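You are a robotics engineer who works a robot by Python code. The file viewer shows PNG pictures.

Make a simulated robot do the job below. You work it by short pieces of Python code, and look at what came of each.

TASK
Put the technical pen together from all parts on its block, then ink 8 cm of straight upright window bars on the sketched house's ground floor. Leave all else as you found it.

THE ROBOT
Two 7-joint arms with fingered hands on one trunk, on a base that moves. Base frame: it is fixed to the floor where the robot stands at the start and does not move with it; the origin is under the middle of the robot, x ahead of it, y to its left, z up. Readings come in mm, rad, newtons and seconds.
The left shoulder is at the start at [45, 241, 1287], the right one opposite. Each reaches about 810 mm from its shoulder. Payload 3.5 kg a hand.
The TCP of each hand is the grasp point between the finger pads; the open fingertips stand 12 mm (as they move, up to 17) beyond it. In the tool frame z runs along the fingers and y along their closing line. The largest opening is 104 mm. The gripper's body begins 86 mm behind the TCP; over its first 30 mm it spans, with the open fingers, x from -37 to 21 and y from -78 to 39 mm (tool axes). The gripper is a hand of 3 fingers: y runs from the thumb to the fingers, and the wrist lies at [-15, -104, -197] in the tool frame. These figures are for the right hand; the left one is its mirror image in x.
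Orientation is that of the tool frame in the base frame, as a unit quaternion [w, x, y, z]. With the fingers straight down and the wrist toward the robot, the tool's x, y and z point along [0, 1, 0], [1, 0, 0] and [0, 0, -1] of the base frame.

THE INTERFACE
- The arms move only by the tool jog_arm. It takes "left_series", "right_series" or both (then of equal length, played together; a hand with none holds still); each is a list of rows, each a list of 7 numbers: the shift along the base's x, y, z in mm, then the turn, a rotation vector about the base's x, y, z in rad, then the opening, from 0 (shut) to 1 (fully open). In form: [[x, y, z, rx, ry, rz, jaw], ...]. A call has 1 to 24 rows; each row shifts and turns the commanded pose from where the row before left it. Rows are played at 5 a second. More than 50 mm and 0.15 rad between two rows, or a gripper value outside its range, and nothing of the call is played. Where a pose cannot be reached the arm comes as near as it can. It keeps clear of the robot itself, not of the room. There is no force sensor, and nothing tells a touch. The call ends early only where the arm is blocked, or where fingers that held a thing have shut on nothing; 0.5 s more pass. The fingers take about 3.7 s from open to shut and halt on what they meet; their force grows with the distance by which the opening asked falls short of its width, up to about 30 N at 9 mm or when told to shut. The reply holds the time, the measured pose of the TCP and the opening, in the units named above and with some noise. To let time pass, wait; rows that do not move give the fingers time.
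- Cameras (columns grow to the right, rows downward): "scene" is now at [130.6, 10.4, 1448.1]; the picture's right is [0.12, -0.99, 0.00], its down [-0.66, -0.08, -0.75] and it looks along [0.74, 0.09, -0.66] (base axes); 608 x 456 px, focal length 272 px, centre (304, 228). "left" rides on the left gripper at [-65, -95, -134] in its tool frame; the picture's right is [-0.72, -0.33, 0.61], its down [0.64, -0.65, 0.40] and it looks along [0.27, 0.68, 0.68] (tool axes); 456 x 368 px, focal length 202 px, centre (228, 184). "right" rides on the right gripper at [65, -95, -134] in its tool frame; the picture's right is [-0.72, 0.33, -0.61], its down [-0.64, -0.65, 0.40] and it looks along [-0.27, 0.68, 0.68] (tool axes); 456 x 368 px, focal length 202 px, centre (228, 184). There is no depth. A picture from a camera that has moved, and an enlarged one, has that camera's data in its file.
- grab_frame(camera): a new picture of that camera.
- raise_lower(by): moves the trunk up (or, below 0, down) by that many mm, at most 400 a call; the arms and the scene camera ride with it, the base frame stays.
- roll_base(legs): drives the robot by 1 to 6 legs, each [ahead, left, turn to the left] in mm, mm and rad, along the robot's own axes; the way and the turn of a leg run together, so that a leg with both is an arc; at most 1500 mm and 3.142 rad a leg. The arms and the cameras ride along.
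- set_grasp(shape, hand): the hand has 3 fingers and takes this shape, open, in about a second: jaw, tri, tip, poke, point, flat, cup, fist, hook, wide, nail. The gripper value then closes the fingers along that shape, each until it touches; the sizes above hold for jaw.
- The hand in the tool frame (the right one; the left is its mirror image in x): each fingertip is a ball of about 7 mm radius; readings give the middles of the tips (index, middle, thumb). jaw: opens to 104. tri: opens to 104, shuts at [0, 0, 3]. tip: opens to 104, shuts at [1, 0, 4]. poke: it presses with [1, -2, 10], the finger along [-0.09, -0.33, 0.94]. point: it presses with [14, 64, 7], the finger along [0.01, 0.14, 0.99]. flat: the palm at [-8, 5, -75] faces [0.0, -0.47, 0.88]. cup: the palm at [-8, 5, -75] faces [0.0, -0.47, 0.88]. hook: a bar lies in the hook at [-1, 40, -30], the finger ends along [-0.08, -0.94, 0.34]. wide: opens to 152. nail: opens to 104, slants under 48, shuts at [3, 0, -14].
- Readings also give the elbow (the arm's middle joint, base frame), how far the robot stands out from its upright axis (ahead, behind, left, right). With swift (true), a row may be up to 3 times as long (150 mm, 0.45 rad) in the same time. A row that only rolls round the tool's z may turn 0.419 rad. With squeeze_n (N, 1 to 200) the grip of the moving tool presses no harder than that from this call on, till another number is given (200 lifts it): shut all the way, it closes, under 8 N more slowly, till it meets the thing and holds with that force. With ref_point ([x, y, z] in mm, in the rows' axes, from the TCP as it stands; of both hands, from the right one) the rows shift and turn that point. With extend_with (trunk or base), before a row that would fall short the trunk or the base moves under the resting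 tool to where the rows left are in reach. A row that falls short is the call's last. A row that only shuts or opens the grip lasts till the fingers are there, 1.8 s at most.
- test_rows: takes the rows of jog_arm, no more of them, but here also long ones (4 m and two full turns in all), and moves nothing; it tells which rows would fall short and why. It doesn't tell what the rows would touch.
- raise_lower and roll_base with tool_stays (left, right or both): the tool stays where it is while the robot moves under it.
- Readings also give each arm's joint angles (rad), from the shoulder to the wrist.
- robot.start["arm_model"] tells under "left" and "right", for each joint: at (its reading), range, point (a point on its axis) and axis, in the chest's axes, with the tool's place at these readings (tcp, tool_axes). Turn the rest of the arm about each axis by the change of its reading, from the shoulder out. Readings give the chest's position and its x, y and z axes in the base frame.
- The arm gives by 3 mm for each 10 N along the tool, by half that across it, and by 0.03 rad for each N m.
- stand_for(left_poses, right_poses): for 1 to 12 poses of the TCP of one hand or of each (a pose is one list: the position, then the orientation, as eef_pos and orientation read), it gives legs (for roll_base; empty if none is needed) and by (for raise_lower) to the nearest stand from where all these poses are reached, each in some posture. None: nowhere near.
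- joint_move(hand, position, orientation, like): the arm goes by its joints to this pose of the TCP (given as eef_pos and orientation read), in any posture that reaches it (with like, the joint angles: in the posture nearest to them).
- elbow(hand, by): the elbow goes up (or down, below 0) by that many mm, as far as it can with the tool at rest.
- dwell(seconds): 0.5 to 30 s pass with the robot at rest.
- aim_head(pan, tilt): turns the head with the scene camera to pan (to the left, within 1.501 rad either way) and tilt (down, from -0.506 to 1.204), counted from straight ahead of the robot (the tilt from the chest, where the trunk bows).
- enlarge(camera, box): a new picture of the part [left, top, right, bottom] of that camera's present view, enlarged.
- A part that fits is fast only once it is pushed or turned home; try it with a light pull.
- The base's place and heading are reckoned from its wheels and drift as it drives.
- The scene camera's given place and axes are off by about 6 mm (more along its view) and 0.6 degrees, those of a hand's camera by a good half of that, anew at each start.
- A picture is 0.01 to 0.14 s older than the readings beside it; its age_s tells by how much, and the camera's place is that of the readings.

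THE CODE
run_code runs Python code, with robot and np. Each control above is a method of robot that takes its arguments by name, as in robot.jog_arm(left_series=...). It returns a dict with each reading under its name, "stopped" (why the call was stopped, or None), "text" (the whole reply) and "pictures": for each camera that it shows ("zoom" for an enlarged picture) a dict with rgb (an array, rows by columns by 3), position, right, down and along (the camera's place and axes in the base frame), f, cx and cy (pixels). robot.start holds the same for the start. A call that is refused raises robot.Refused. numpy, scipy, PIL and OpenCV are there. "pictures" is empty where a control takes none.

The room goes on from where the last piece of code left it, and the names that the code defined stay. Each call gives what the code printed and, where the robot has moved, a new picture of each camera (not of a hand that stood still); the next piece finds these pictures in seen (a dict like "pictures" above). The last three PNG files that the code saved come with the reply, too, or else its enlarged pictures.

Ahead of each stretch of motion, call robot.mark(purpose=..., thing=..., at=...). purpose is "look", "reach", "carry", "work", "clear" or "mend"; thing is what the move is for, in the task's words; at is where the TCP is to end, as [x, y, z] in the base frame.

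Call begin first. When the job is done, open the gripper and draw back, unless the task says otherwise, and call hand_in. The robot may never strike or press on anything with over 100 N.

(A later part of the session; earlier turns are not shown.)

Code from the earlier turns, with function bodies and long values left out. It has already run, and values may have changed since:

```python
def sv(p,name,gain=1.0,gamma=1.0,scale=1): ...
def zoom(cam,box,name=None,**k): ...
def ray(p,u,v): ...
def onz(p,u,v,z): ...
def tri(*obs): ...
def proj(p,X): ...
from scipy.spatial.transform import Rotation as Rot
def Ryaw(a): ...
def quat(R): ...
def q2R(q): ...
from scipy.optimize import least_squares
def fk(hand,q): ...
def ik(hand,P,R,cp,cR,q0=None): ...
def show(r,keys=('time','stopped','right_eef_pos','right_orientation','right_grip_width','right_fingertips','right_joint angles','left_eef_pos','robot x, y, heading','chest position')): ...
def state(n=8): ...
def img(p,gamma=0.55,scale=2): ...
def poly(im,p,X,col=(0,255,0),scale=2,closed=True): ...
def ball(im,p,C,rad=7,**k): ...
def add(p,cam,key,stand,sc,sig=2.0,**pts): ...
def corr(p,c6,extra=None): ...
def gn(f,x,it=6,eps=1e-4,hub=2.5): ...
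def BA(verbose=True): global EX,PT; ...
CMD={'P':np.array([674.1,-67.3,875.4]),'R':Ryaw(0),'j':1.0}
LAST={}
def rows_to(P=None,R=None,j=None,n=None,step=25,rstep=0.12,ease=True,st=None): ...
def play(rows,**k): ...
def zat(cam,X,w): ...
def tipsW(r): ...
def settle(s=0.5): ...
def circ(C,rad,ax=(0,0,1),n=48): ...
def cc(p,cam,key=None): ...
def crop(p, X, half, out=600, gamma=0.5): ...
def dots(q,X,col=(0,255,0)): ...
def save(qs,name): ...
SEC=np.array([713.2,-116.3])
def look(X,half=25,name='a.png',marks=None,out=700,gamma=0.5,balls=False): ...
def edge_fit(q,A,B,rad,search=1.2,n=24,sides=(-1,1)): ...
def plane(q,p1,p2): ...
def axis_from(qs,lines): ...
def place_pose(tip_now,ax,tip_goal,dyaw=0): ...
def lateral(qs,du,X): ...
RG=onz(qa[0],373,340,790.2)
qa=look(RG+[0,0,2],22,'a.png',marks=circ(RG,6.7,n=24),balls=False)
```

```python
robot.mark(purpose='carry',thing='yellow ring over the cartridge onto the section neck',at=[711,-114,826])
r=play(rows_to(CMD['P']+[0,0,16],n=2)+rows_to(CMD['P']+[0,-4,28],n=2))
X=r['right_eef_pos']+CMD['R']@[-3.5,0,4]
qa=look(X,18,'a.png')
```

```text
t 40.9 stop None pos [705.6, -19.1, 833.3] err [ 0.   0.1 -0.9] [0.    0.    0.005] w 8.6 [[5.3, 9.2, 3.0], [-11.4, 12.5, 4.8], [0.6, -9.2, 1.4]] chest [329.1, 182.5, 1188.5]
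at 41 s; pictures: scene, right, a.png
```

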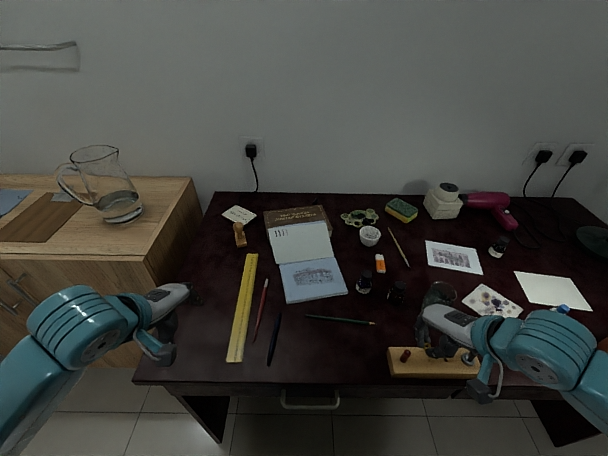

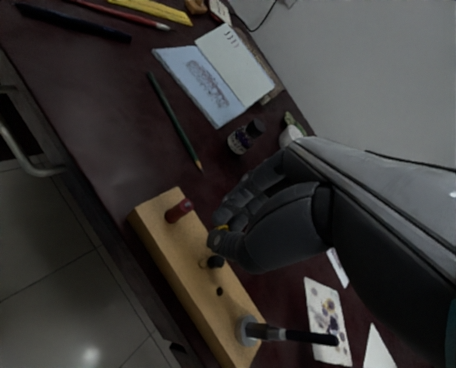

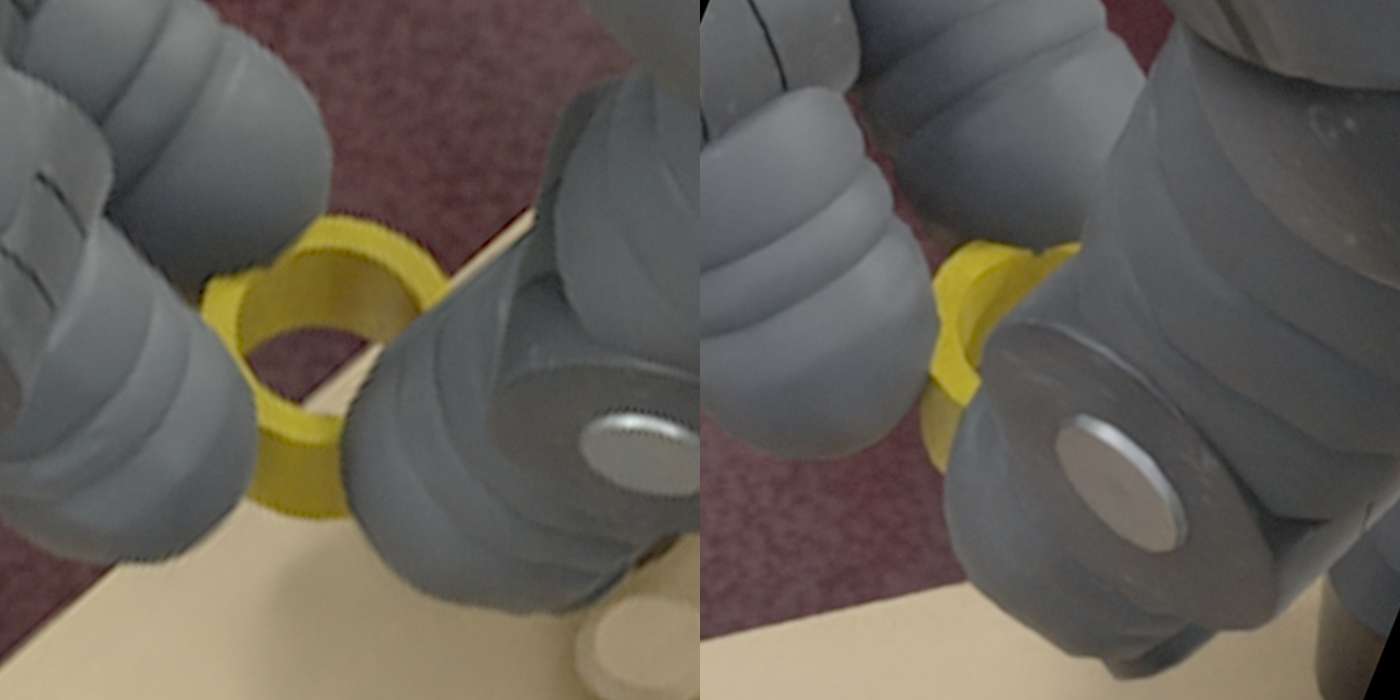

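```python
def fit_circles(obs,C0,prior=0.3):
    # obs: (q, h, rad, [(u,v)...]); circle centre = C + h*axis
    def f(x):
        ax=np.array([x[3],x[4],1.]);ax/=np.linalg.norm(ax);res=[]
        for q,h,rad,pts in obs:
            Cc=x[:3]+h*ax
            for u,v in pts:
                o,d=ray(q,u,v);X=o+d*((Cc-o)@ax)/(d@ax);res.append((np.linalg.norm(X-Cc)-rad)/0.12)
        return np.r_[res,x[3:]/prior,(x[:3]-C0)/5]
    s=least_squares(f,np.r_[C0,0,0]);sd=np.sqrt(np.diag(np.linalg.inv(s.jac.T@s.jac)))
    print('fit',s.x.round(3),'sd',sd.round(3),'rms',s.fun.std().round(2));return s.x[:3],np.array([s.x[3],s.x[4],1.])
so=[(qa[0],0,6.7,[(340,214),(400,233),(432,259),(449,281),(203,298),(207,281),(300,442),(335,445),(262,426)]),
    (qa[0],0,4.8,[(330,249),(380,262),(415,296),(238,320),(245,292),(290,402),(335,415)]),
    (qa[0],-8,6.7,[(325,519),(280,512),(250,497),(348,517)]),(qa[0],-8,4.8,[(320,328),(270,342),(365,338)])]
ho=[(qa[1],0,6.7,[(232,290),(245,262),(275,240),(232,375),(262,403)]),(qa[1],0,4.8,[(258,330),(265,295),(290,268),(330,251),(265,360)]),(qa[1],-8,6.7,[(221,420),(228,450),(243,471)])]
Cr,axr=fit_circles(so+ho,X)
fit_circles(so,X);fit_circles(ho,X)
print('in tool',q2R(LAST['right_orientation']).T@(Cr-LAST['right_eef_pos']))
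for q in qa:
    q['rgb']=q['clean'].copy();dots(q,circ(Cr,6.7,axr)+circ(Cr,4.8,axr));dots(q,circ(Cr-8*axr,6.7,axr),(255,0,0))
save(qa,'a.png')
qb=look([*SEC,840],52,'b.png',marks=circ([*SEC,876],2.3,n=10)+circ([*SEC,830],3.8,n=12)+[PT['hx1'],PT['hx2'],PT['hx3']])
```

```text
fit [709.043 -22.327 829.045  -0.086   0.003] sd [0.096 0.05  0.133 0.011 0.009] rms 0.98
fit [706.413 -20.164 834.094  -0.077   0.013] sd [0.95  0.765 1.834 0.012 0.012] rms 0.75
fit [708.059 -22.343 830.26   -0.106  -0.013] sd [1.908 0.21  2.273 0.036 0.016] rms 0.58
in tool [-4.48955284  1.45329958  4.25472024]
at 41 s; pictures: a.png, b.png
```

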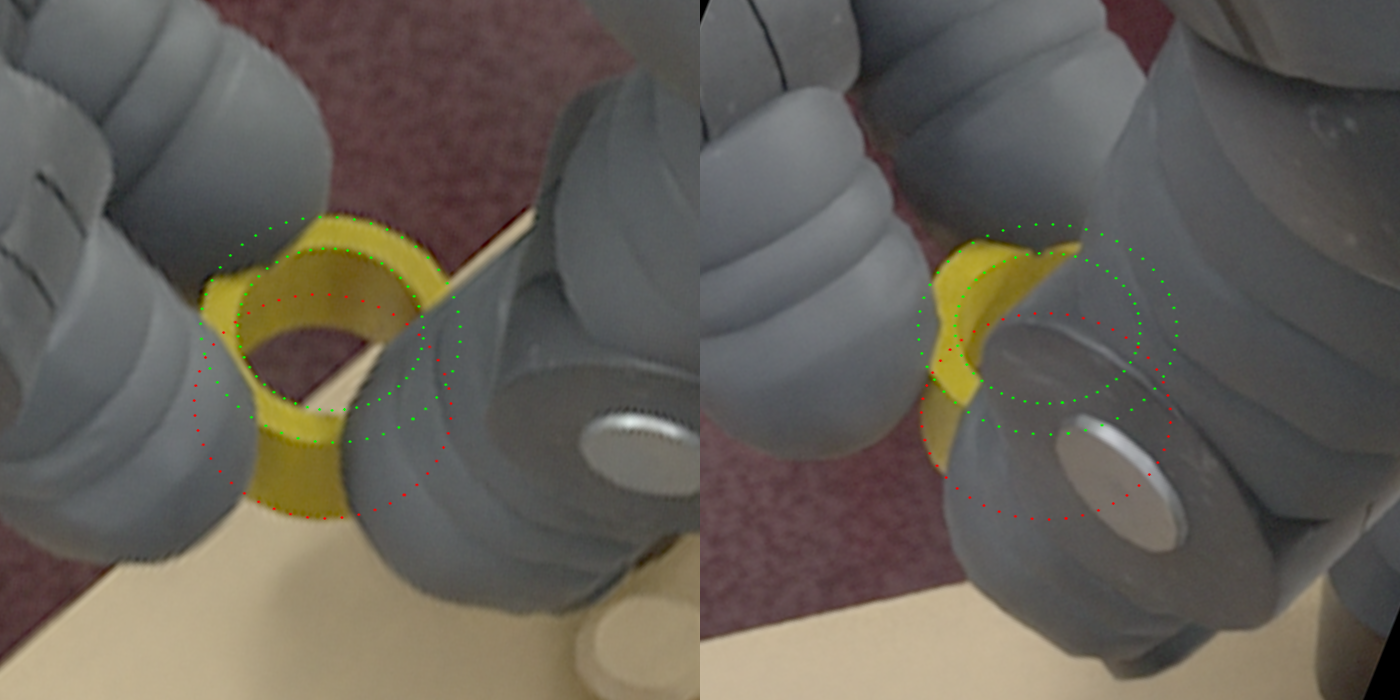

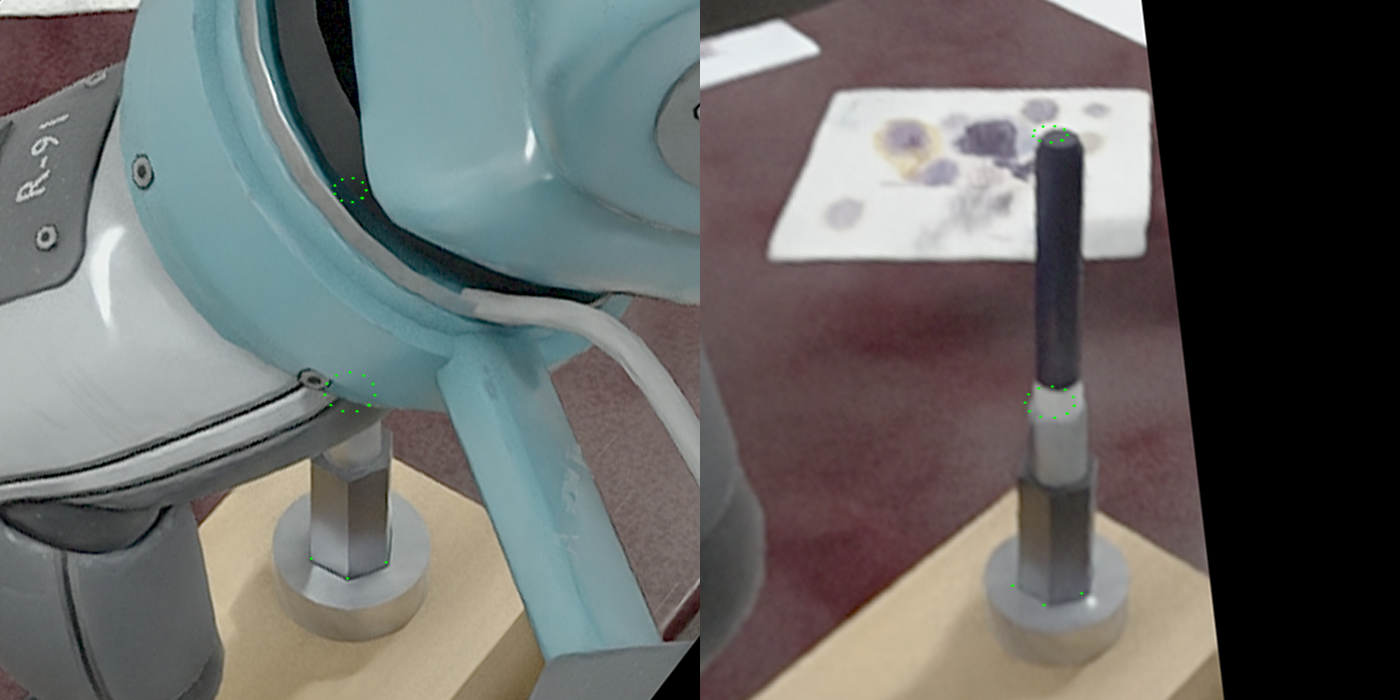

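```python
Rm=q2R(LAST['right_orientation']);ringT=Rm.T@(Cr-LAST['right_eef_pos']);ringA=Rm.T@np.array([-0.083,0.005,1])
P,R=place_pose(Cr,np.array([-0.083,0.005,1]),[713.3,-116.8,888.5],0.15);print(P)
Rh=Rot.from_rotvec(0.6*Rot.from_matrix(R@CMD['R'].T).as_rotvec()).as_matrix()@CMD['R']
r=play(rows_to([707,-55,885],Rh,n=3)+rows_to([709,-88,P[2]+5],R,n=2)+rows_to(P,n=3))
r=settle()
def ringW(): 
    Rm=q2R(LAST['right_orientation']);return LAST['right_eef_pos']+Rm@ringT,Rm@ringA
C,A=ringW();print(C,A)
qa=look([*SEC,878],20,'a.png',marks=circ(C,6.7,A,24)+circ(C,4.8,A,24))
qb=look([*SEC,880],60,'b.png',marks=[[*SEC,z] for z in range(790,950,10)])
```

```text
[ 709.75896314 -114.21256228  893.94064568]
t 42.8 stop None pos [709.8, -113.3, 893.0] err [ 0.   0.9 -0.9] [ 0.    -0.003  0.002] w 6.4 [[6.3, 10.0, 4.2], [-11.0, 11.5, 4.1], [-0.2, -12.0, 2.7]] chest [329.1, 182.5, 1188.5]
settled [710.0, -113.5, 893.2] err [ 0.2  0.7 -0.7] [-0.002 -0.002  0.002] w 6.4 [[6.3, 10.0, 4.2], [-11.0, 11.5, 4.1], [-0.2, -12.0, 2.7]]
[ 713.52435783 -116.22924541  888.67220472] [-0.00212778  0.0020986   1.00344659]
at 43 s; pictures: scene, right, a.png, b.png
```

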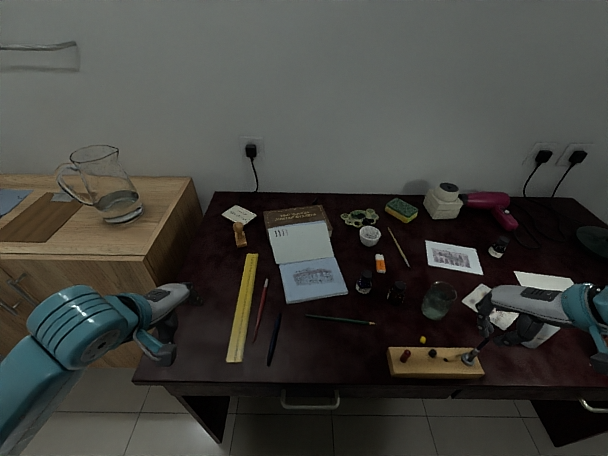

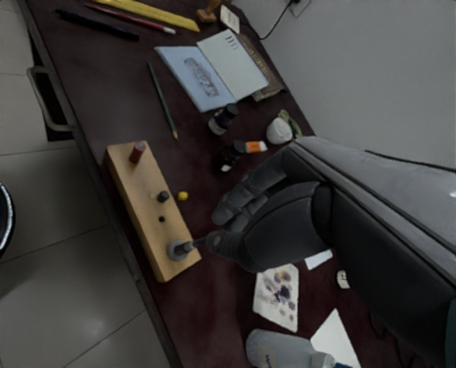

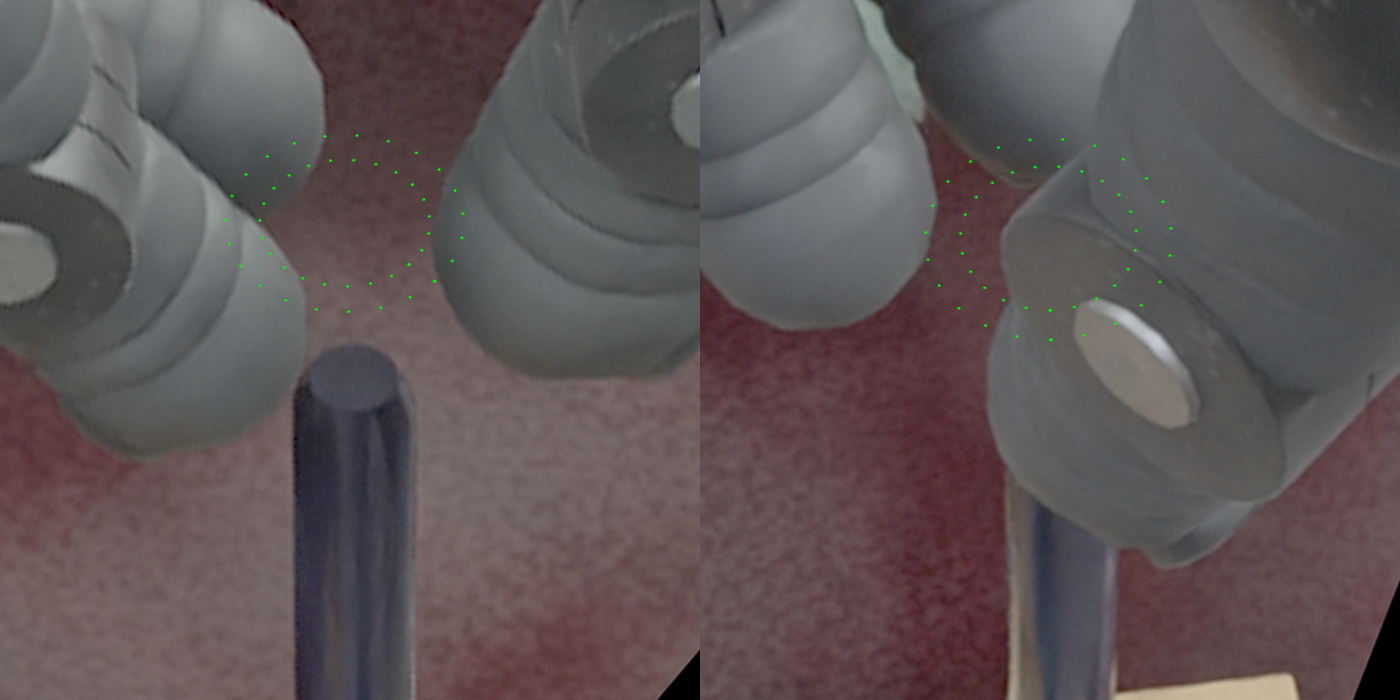

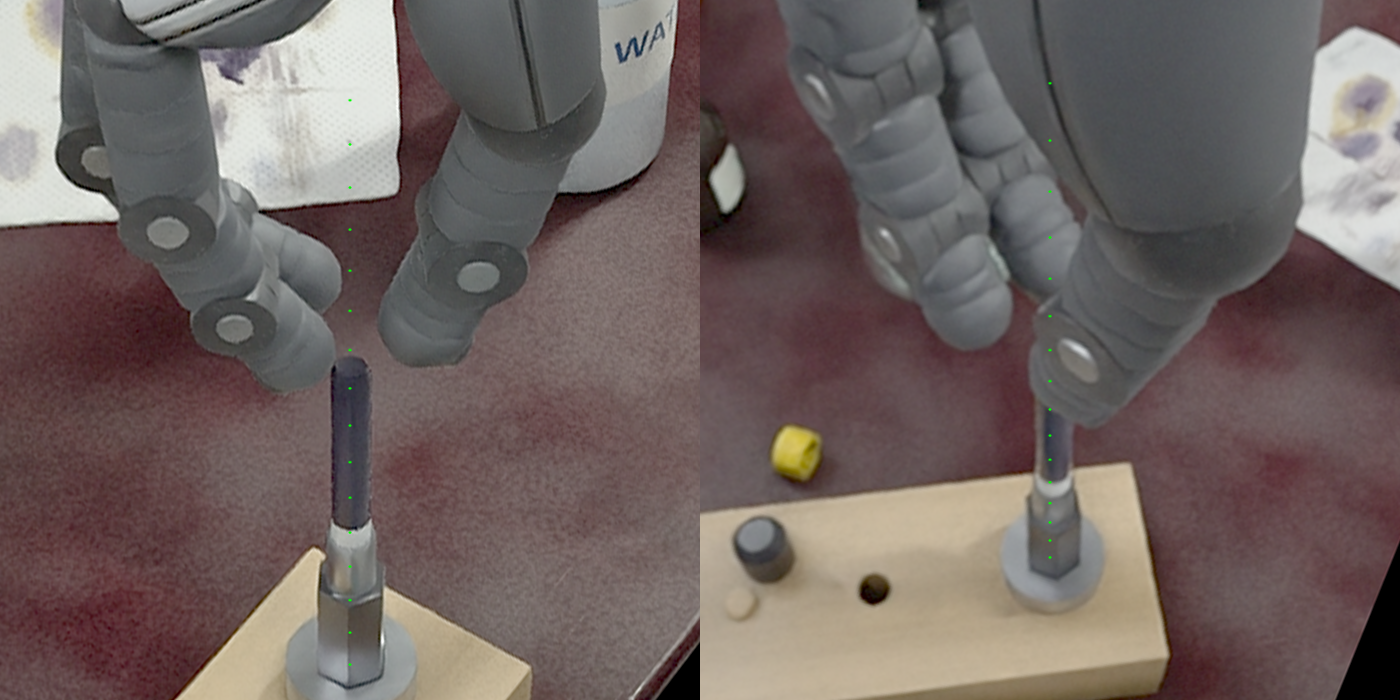

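```python
RG=onz(qb[1],96,453,759.7);print(RG)
qa=look(RG,14,'a.png')
r=settle(1.0)
qc=look(RG,14,'b.png')
qd=look(RG,110,'c.png')
```

```text
[759.31936756 -44.04393947 759.7       ]
settled [710.0, -113.4, 893.2] err [ 0.2  0.8 -0.7] [-0.002 -0.002  0.002] w 6.4 [[6.3, 10.0, 4.2], [-11.0, 11.5, 4.1], [-0.2, -12.0, 2.7]]
at 44 s; pictures: scene, a.png, b.png, c.png
```

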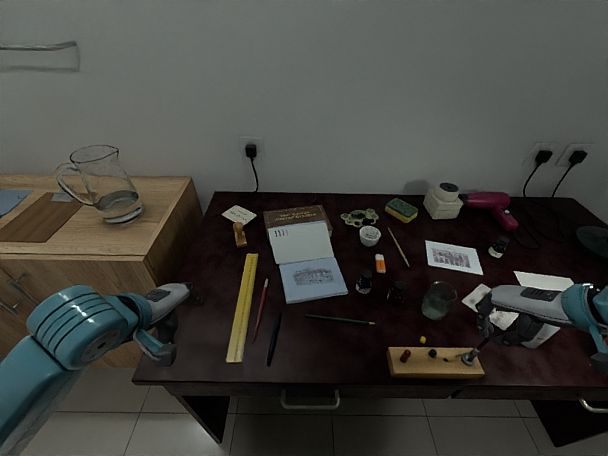

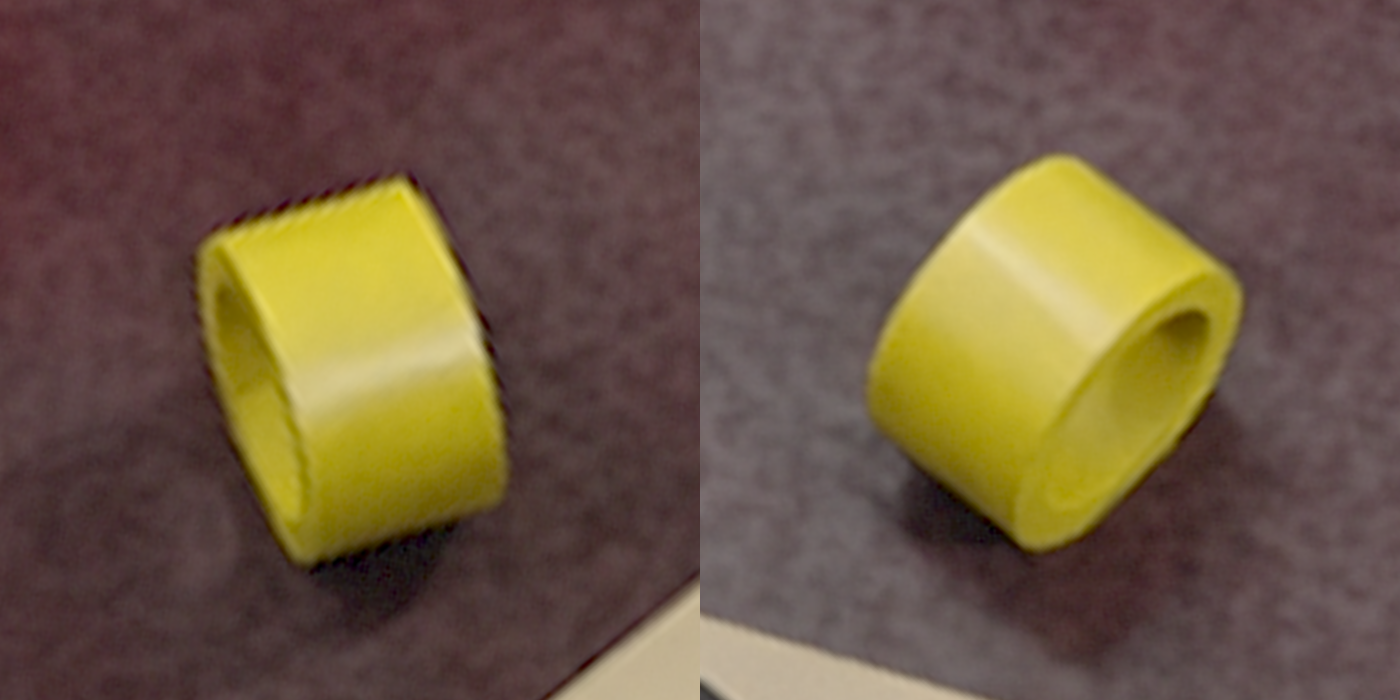

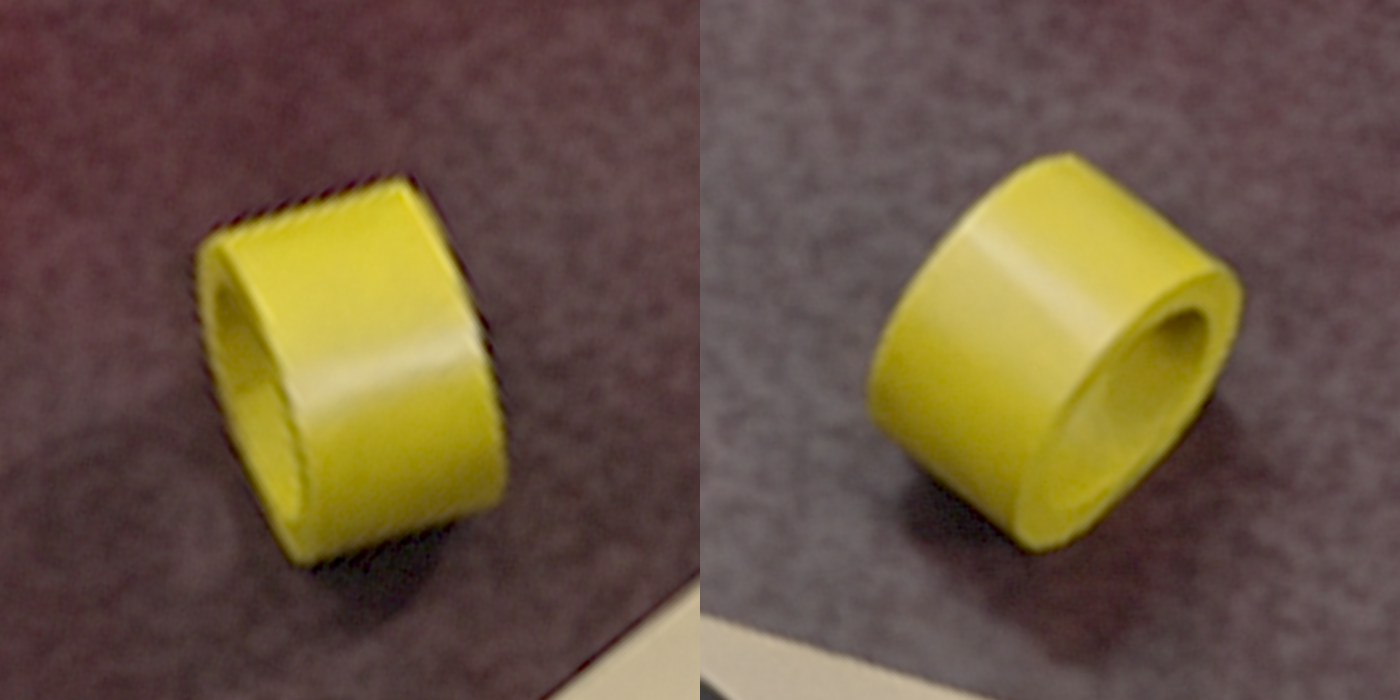

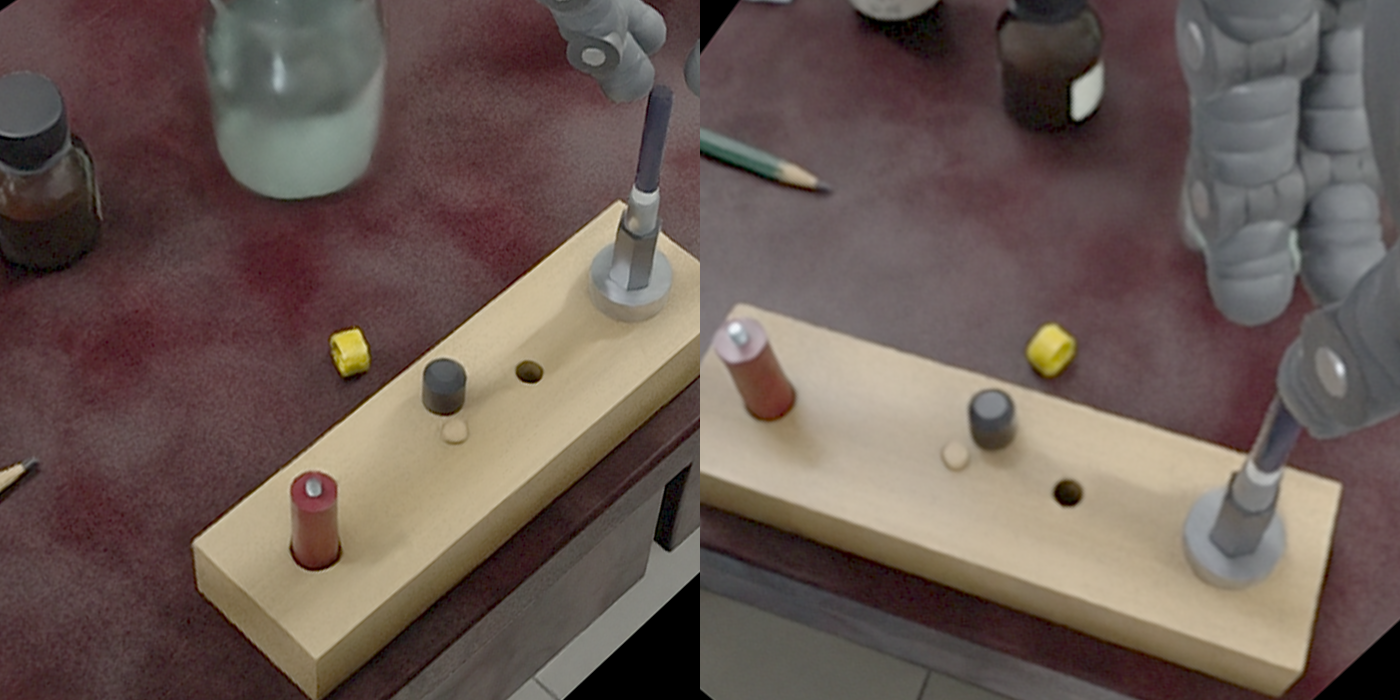

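```python
print(tri((qc[0],354,370),(qc[1],355,352)))
a=onz(qc[0],258,403,759.6);b=onz(qc[0],452,340,759.6);print(a,b,np.degrees(np.arctan2(*(a-b)[1::-1])))
a2=onz(qc[1],280,295,759.6);b2=onz(qc[1],428,408,759.6);print(a2,b2,np.degrees(np.arctan2(*(a2-b2)[1::-1])))
RG=(a+b)/2
print('glass',onz(qd[0],297,135,753),'brown',onz(qd[0],47,225,753))
yawF=np.radians(74)
robot.mark(purpose='mend',thing='fallen yellow ring',at=[759,-43,763])
r=play(rows_to([738,-76,903],Ryaw(0.9),0.3,n=3))
r=robot.set_grasp(shape='tip',hand='right');CMD['j']=1.0
r=play(rows_to([RG[0]+1,RG[1]+3,860],Ryaw(yawF),0.55,n=7)+rows_to([RG[0]-.3,RG[1]-.3,778],None,0.19,n=8))
r=settle()
qa=look(RG+[0,0,6],32,'a.png',balls=True)
qb=look([730,-80,830],110,'b.png')
```

```text
(array([759.4, -44.1, 758.7]), [0.4, 0.4])
[759.54649757 -39.6114771  759.6       ] [757.29860844 -47.63363369 759.6       ] 74.34659265028469
[760.49969964 -40.37281609 759.6       ] [758.26756019 -47.98045749 759.6       ] 73.64791289665382
glass [844.25082552 -85.66583477 753.        ] brown [863.07796983   2.92634691 753.        ]
t 45.4 stop None pos [738.8, -75.3, 901.7] err [ 0.8  0.7 -1.3] [-0.004  0.001  0.006] w 29.1 [[5.9, 22.3, 4.2], [-10.6, 23.6, 4.6], [0.3, -23.0, 3.4]] chest [329.1, 182.5, 1188.5]
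t 49.8 stop None pos [758.4, -44.6, 777.0] err [ 0.3 -0.7 -1. ] [-0.002  0.002 -0.002] w 20.4 [[-0.4, 16.0, 4.1], [-8.8, -3.7, -46.0], [-0.6, -20.4, 3.1]] chest [329.1, 182.5, 1188.5]
settled [758.6, -44.4, 777.4] err [ 0.5 -0.5 -0.6] [-0.002  0.002 -0.002] w 19.8 [[0.0, 16.8, 4.2], [-8.8, -3.7, -46.0], [-0.8, -17.4, 3.3]]
at 50 s; pictures: scene, right, a.png, b.png
```

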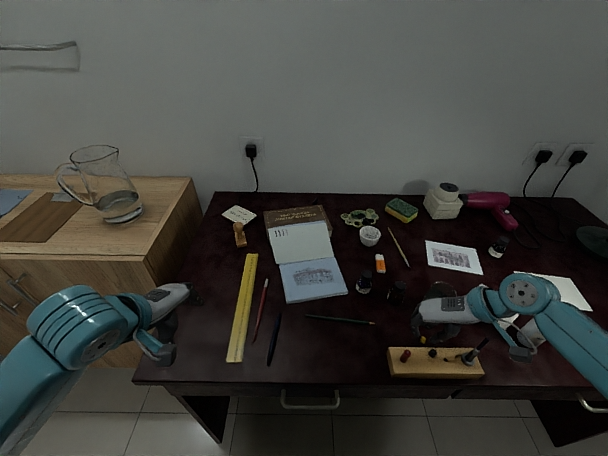

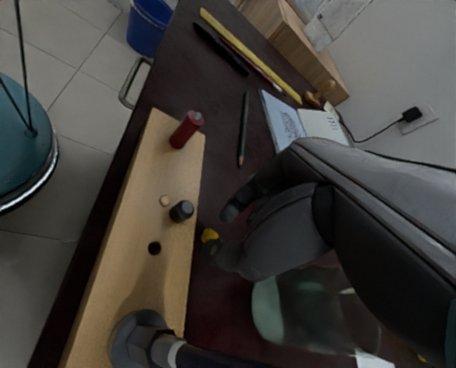

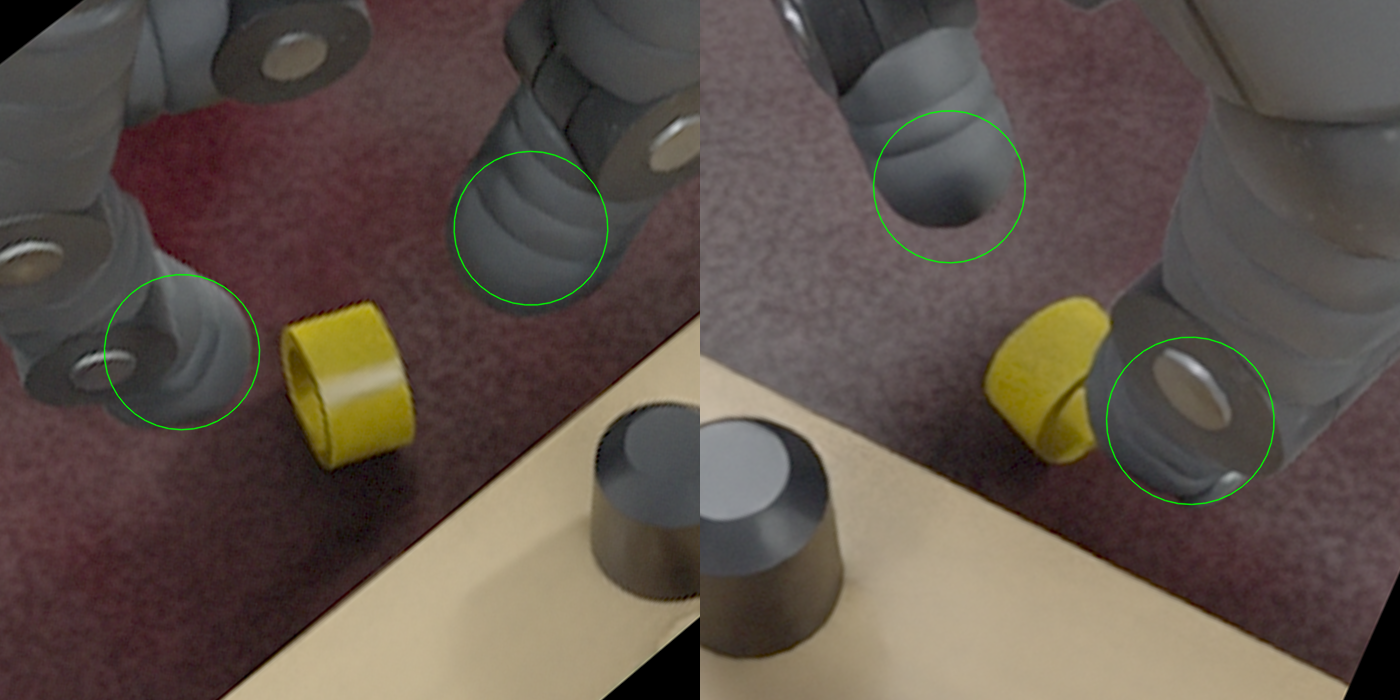

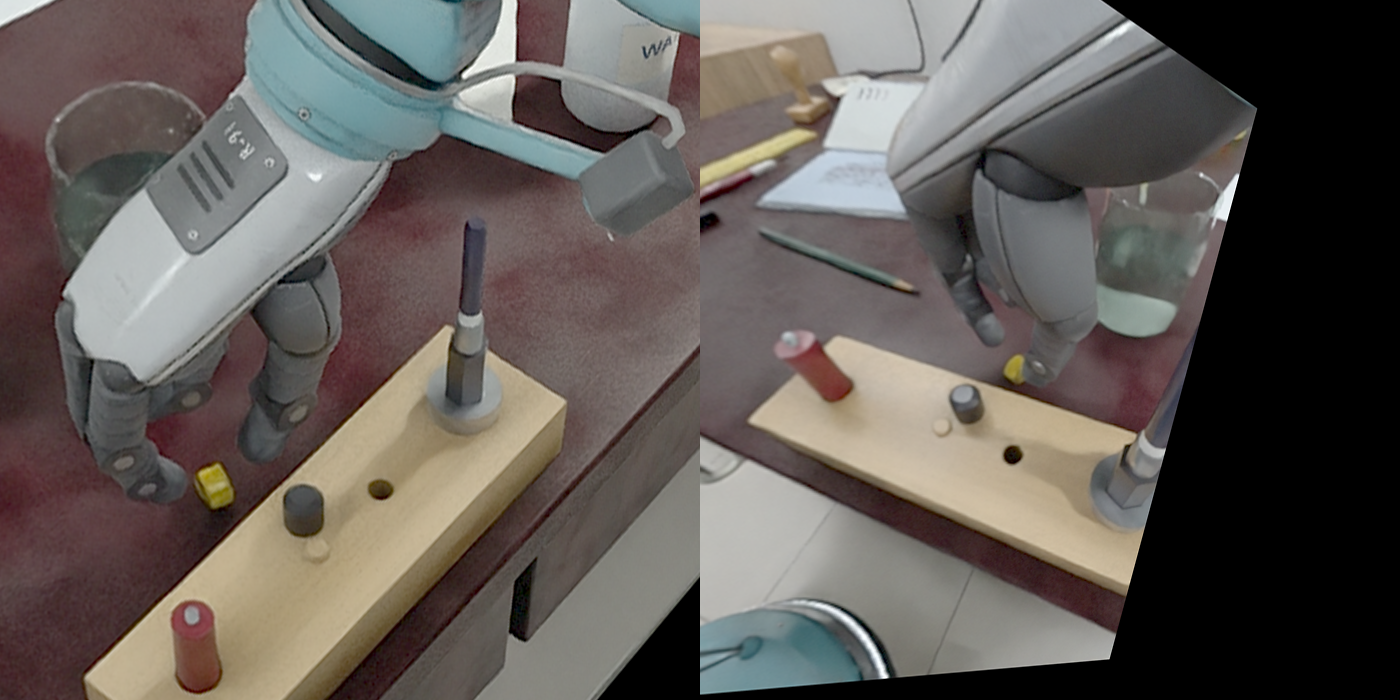

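```python
r=play(rows_to(CMD['P']+[0,0.3,-15.3],None,0.14,n=3)+rows_to(j=0,n=1),squeeze_n=6)
r=settle()
qa=look(RG+[0,0,3],25,'a.png')
```

```text
t 52.5 stop None pos [759.2, -41.9, 762.6] err [ 1.1  1.7 -0.1] [-0.002  0.002  0.006] w 2.4 [[1.2, 7.8, 4.1], [-8.9, -2.5, -51.9], [-1.0, -7.6, 3.5]] chest [329.1, 182.5, 1188.5]
settled [759.3, -41.9, 762.7] err [1.2 1.7 0. ] [-0.002  0.002  0.006] w 1.4 [[0.9, 6.3, 3.9], [-9.0, -3.1, -55.3], [-1.0, -7.6, 3.5]]
at 53 s; pictures: scene, right, a.png
```

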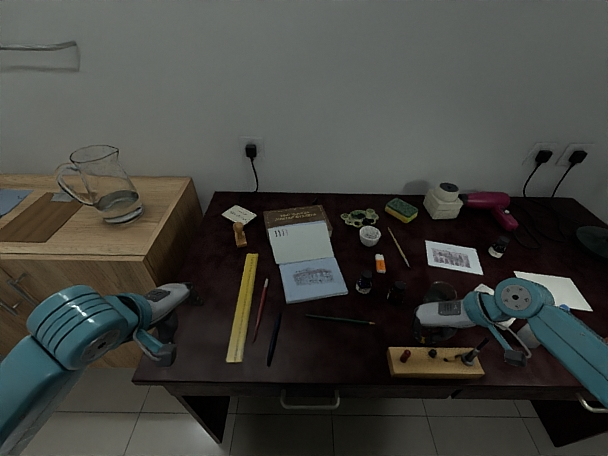

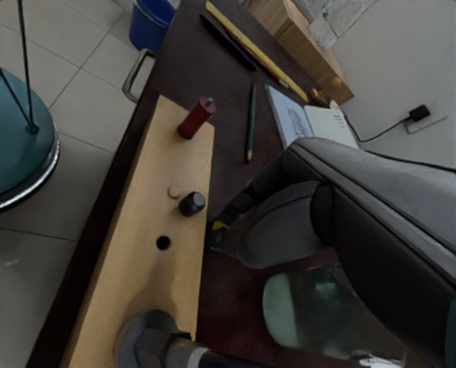

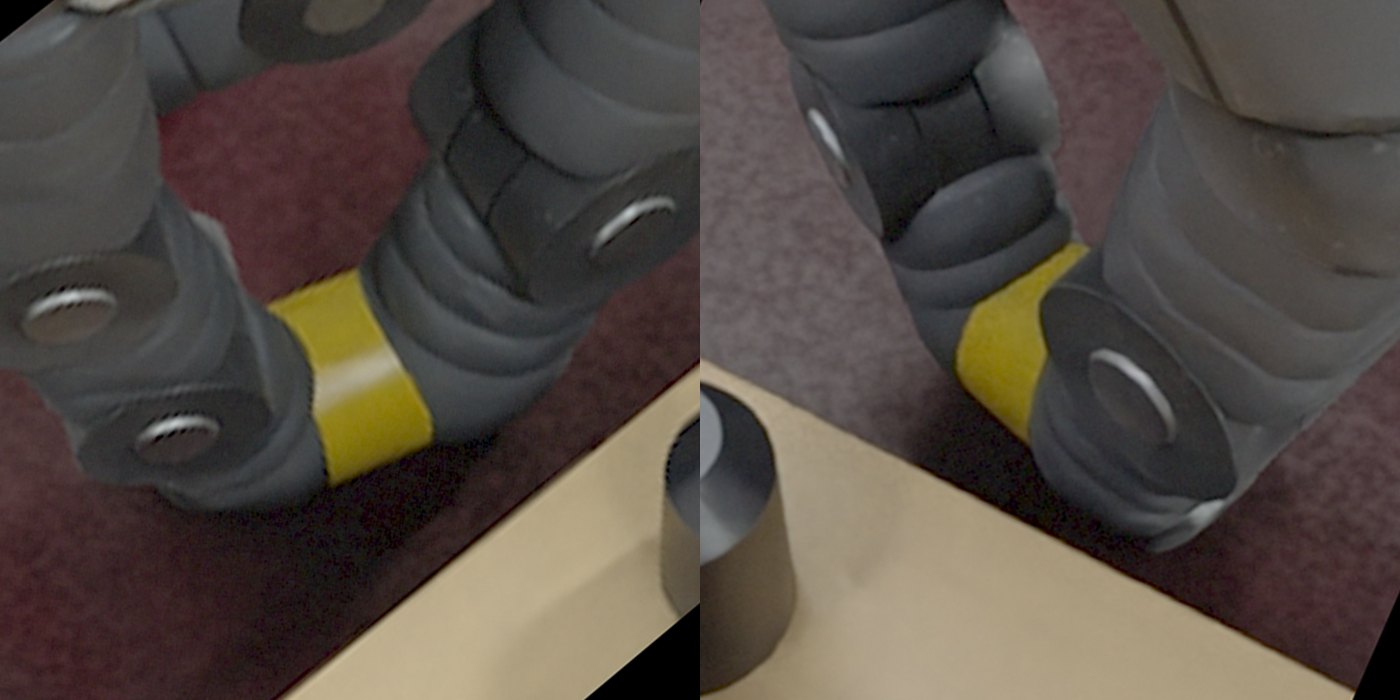

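```python
print('water bottle',onz(qb[0],612,95,753))
yawG=np.radians(108)
z0=CMD['P'][2]
r=play(rows_to(CMD['P']+[4,4,16],n=2)+rows_to([777,-17,z0+18],Ryaw(yawG),n=5)+rows_to([778.5,-14.5,z0-0.2],n=3))
r=play(rows_to(j=0.22,n=4))
qa=look([779,-14,762],30,'a.png')
```

```text
water bottle [ 793.89798746 -285.07150983  753.        ]
t 55.4 stop None pos [779.5, -13.7, 761.8] err [ 1.   0.8 -0.7] [-0.004 -0.003  0.003] w 1.4 [[0.9, 6.3, 3.9], [-9.2, -1.5, -59.0], [-0.5, -9.3, 2.8]] chest [329.1, 182.6, 1188.5]
t 58.1 stop None pos [779.5, -14.0, 761.9] err [ 1.   0.5 -0.6] [-0.002 -0.002  0.001] w 22.7 [[0.3, 18.8, 3.6], [-8.3, -3.7, -47.2], [-0.2, -19.8, 2.8]] chest [329.1, 182.6, 1188.5]
at 58 s; pictures: scene, right, a.png
```

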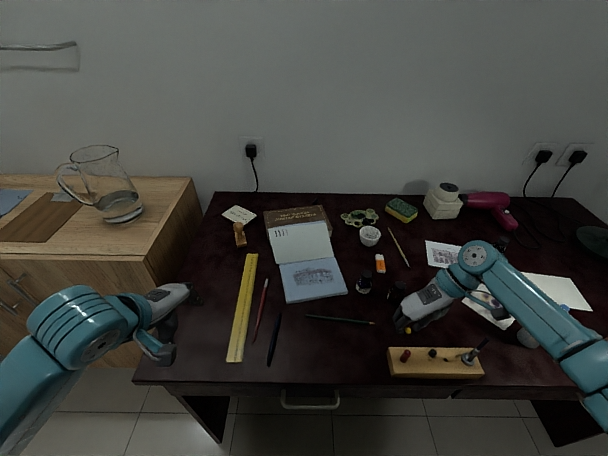

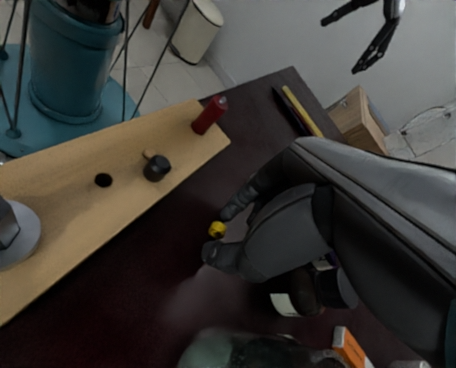

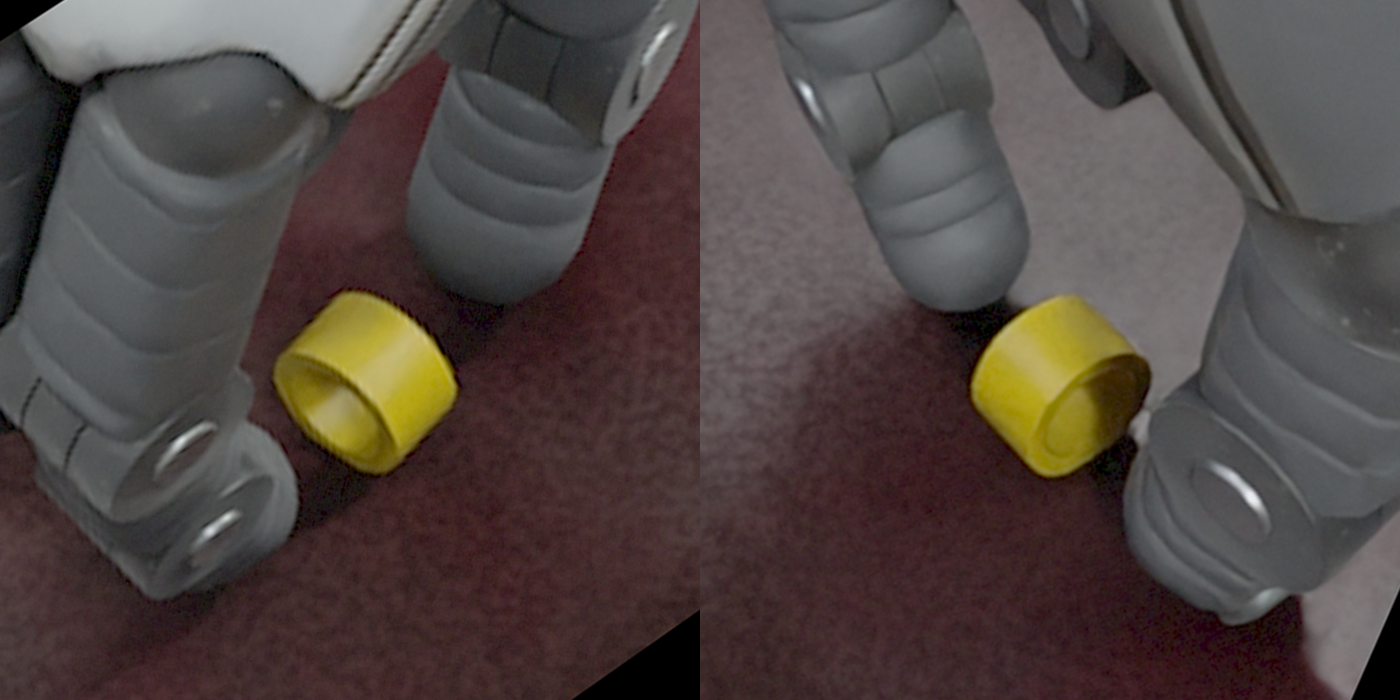

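```python
print(tri((qa[0],366,383),(qa[1],361,386)))
a=onz(qa[0],334,413,759.3);b=onz(qa[0],398,352,759.3);print(a,b,np.degrees(np.arctan2(*(a-b)[1::-1])))
a2=onz(qa[1],330,355,759.3);b2=onz(qa[1],392,415,759.3);print(a2,b2,np.degrees(np.arctan2(*(a2-b2)[1::-1])))
RG=(a+b)/2
yawH=np.radians(17)
def Rside(psi,lean=np.pi/2):
    R=Ryaw(psi-np.pi/2); return R@Rot.from_rotvec([0,lean,0]).as_matrix()
print(Rside(np.radians(70)).round(2))
r=play(rows_to(CMD['P']+[0,0,9],Ryaw(yawG-0.2),n=2)+rows_to([RG[0]-.2,RG[1]-.4,771],Ryaw(yawH+0.12),n=9,ease=False)+rows_to([RG[0]-.2,RG[1]-.4,763.5],Ryaw(yawH),0.19,n=2))
r=settle()
qa=look(RG+[0,0,3],28,'a.png',balls=True)
for psi in (60,75,90):
  for lean in (90,):
    st=dict(CMD)
    rows=rows_to(CMD['P']+[0,0,100],n=1,st=st)+rows_to([713,-116,895],Rside(np.radians(psi),np.radians(lean)),n=8,st=st,ease=False)+rows_to([713,-116,818],n=2,st=st)
    print(psi,lean,robot.test_rows(right_series=rows)['text'])
    print(ik('right',[713,-116,818],st['R'],np.array(LAST['chest position']),np.array(LAST['chest axes']).T,LAST['right_joint angles']))
```

```text
(array([779. , -15. , 757.3]), [0.9, 0.9])
[775.74586614 -10.3538465  759.3       ] [778.19669176 -18.3696724  759.3       ] 107.00092631913289
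[777.85032507 -11.86200128 759.3       ] [780.89785908 -19.81058068 759.3       ] 110.97712953365753
[[ 0.    0.94  0.34]
 [ 0.   -0.34  0.94]
 [ 1.    0.   -0.  ]]
t 61.2 stop None pos [778.3, -15.8, 761.6] err [ 1.5 -1.  -1.9] [ 0.003  0.    -0.003] w 19.6 [[0.4, 16.7, 4.1], [-8.3, -3.7, -47.2], [0.6, -16.5, 4.0]] chest [329.0, 182.5, 1189.0]
settled [778.2, -15.6, 761.6] err [ 1.4 -0.8 -1.9] [0.    0.    0.001] w 20.3 [[0.4, 16.7, 4.1], [-8.3, -3.7, -47.2], [0.2, -17.9, 2.4]]
60 90 every row is in reach
right fingertips at the last pose, as now bent (base frame): [[730.0, -121.0, 816.0], [686.0, -155.0, 807.0], [699.0, -105.0, 816.0]]
(array([-0.10904955,  0.92406182, -0.5319736 ,  1.53951127,  0.71206314,  0.67400516,  1.61129397]), np.float64(0.0019457165945633876))
75 90 every row is in reach
right fingertips at the last pose, as now bent (base frame): [[730.0, -117.0, 816.0], [697.0, -161.0, 807.0], [696.0, -109.0, 816.0]]
(array([-0.0545707 ,  0.38537852,  0.27593166,  1.33847433,  2.19162865, -1.04315768, -0.34688554]), np.float64(0.025341999476012456))
90 90 every row is in reach
right fingertips at the last pose, as now bent (base frame): [[730.0, -112.0, 816.0], [709.0, -163.0, 807.0], [695.0, -113.0, 816.0]]
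(array([ 0.19751977,  0.34875057,  0.41618925,  1.06898871,  1.9067252 , -1.4728664 , -0.29077592]), np.float64(0.029218008523874975))
at 62 s; pictures: scene, right, a.png
```

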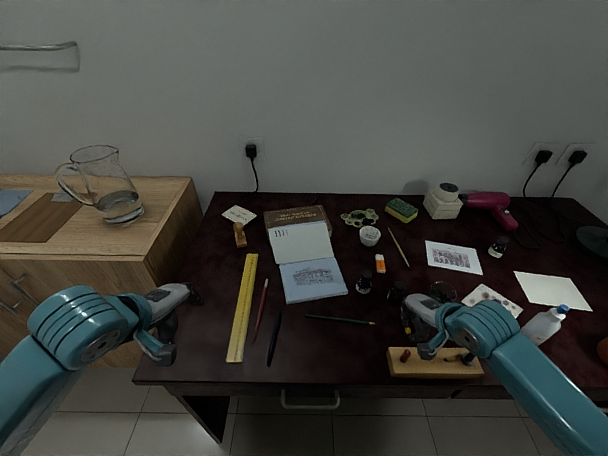

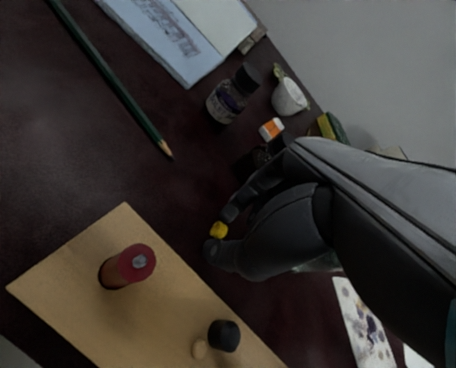

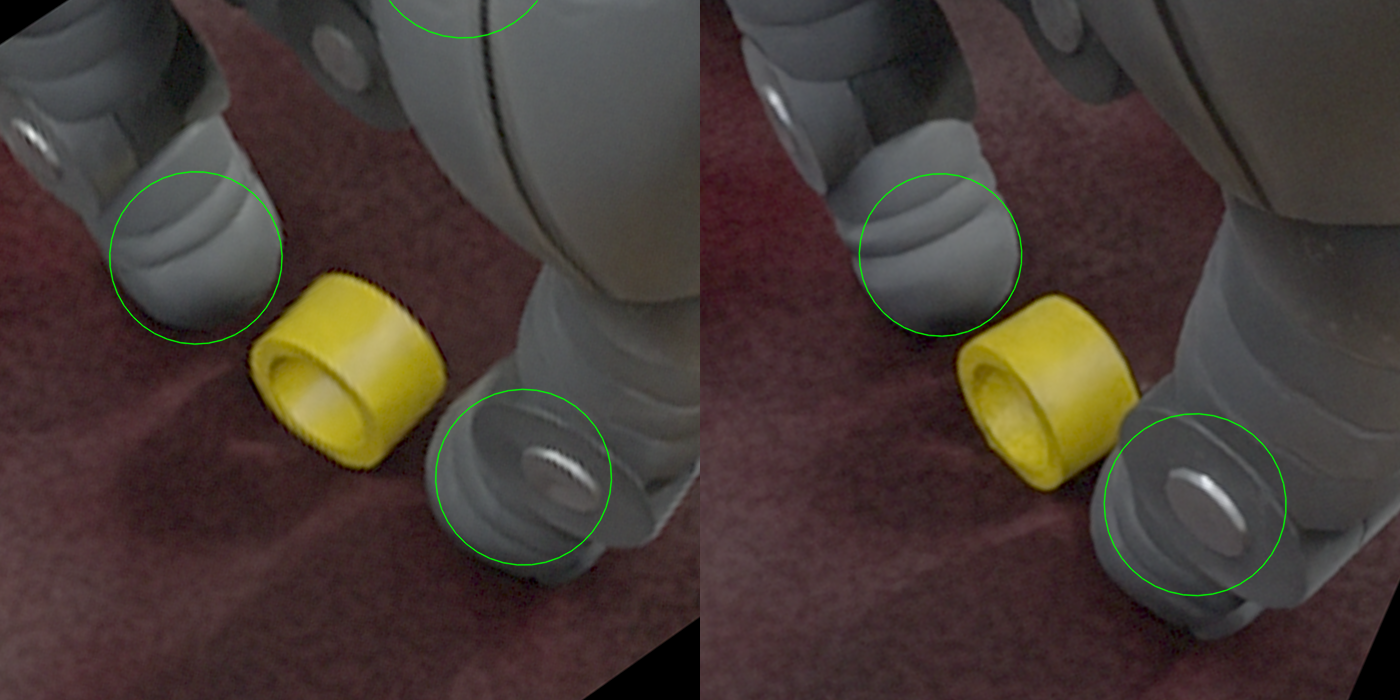

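```python
r=play(rows_to(CMD['P']+CMD['R']@[0.4,0,2.4],None,0.145,n=2))
qa=look(RG+[0,0,2],22,'a.png',balls=False)
```

```text
t 62.5 stop None pos [777.3, -15.3, 761.3] err [ 0.6 -0.9  0.2] [0.    0.    0.001] w 18.8 [[1.5, 12.3, 2.3], [-8.8, -3.8, -52.2], [0.0, -12.6, 2.2]] chest [328.6, 182.6, 1189.1]
at 62 s; pictures: scene, a.png
```

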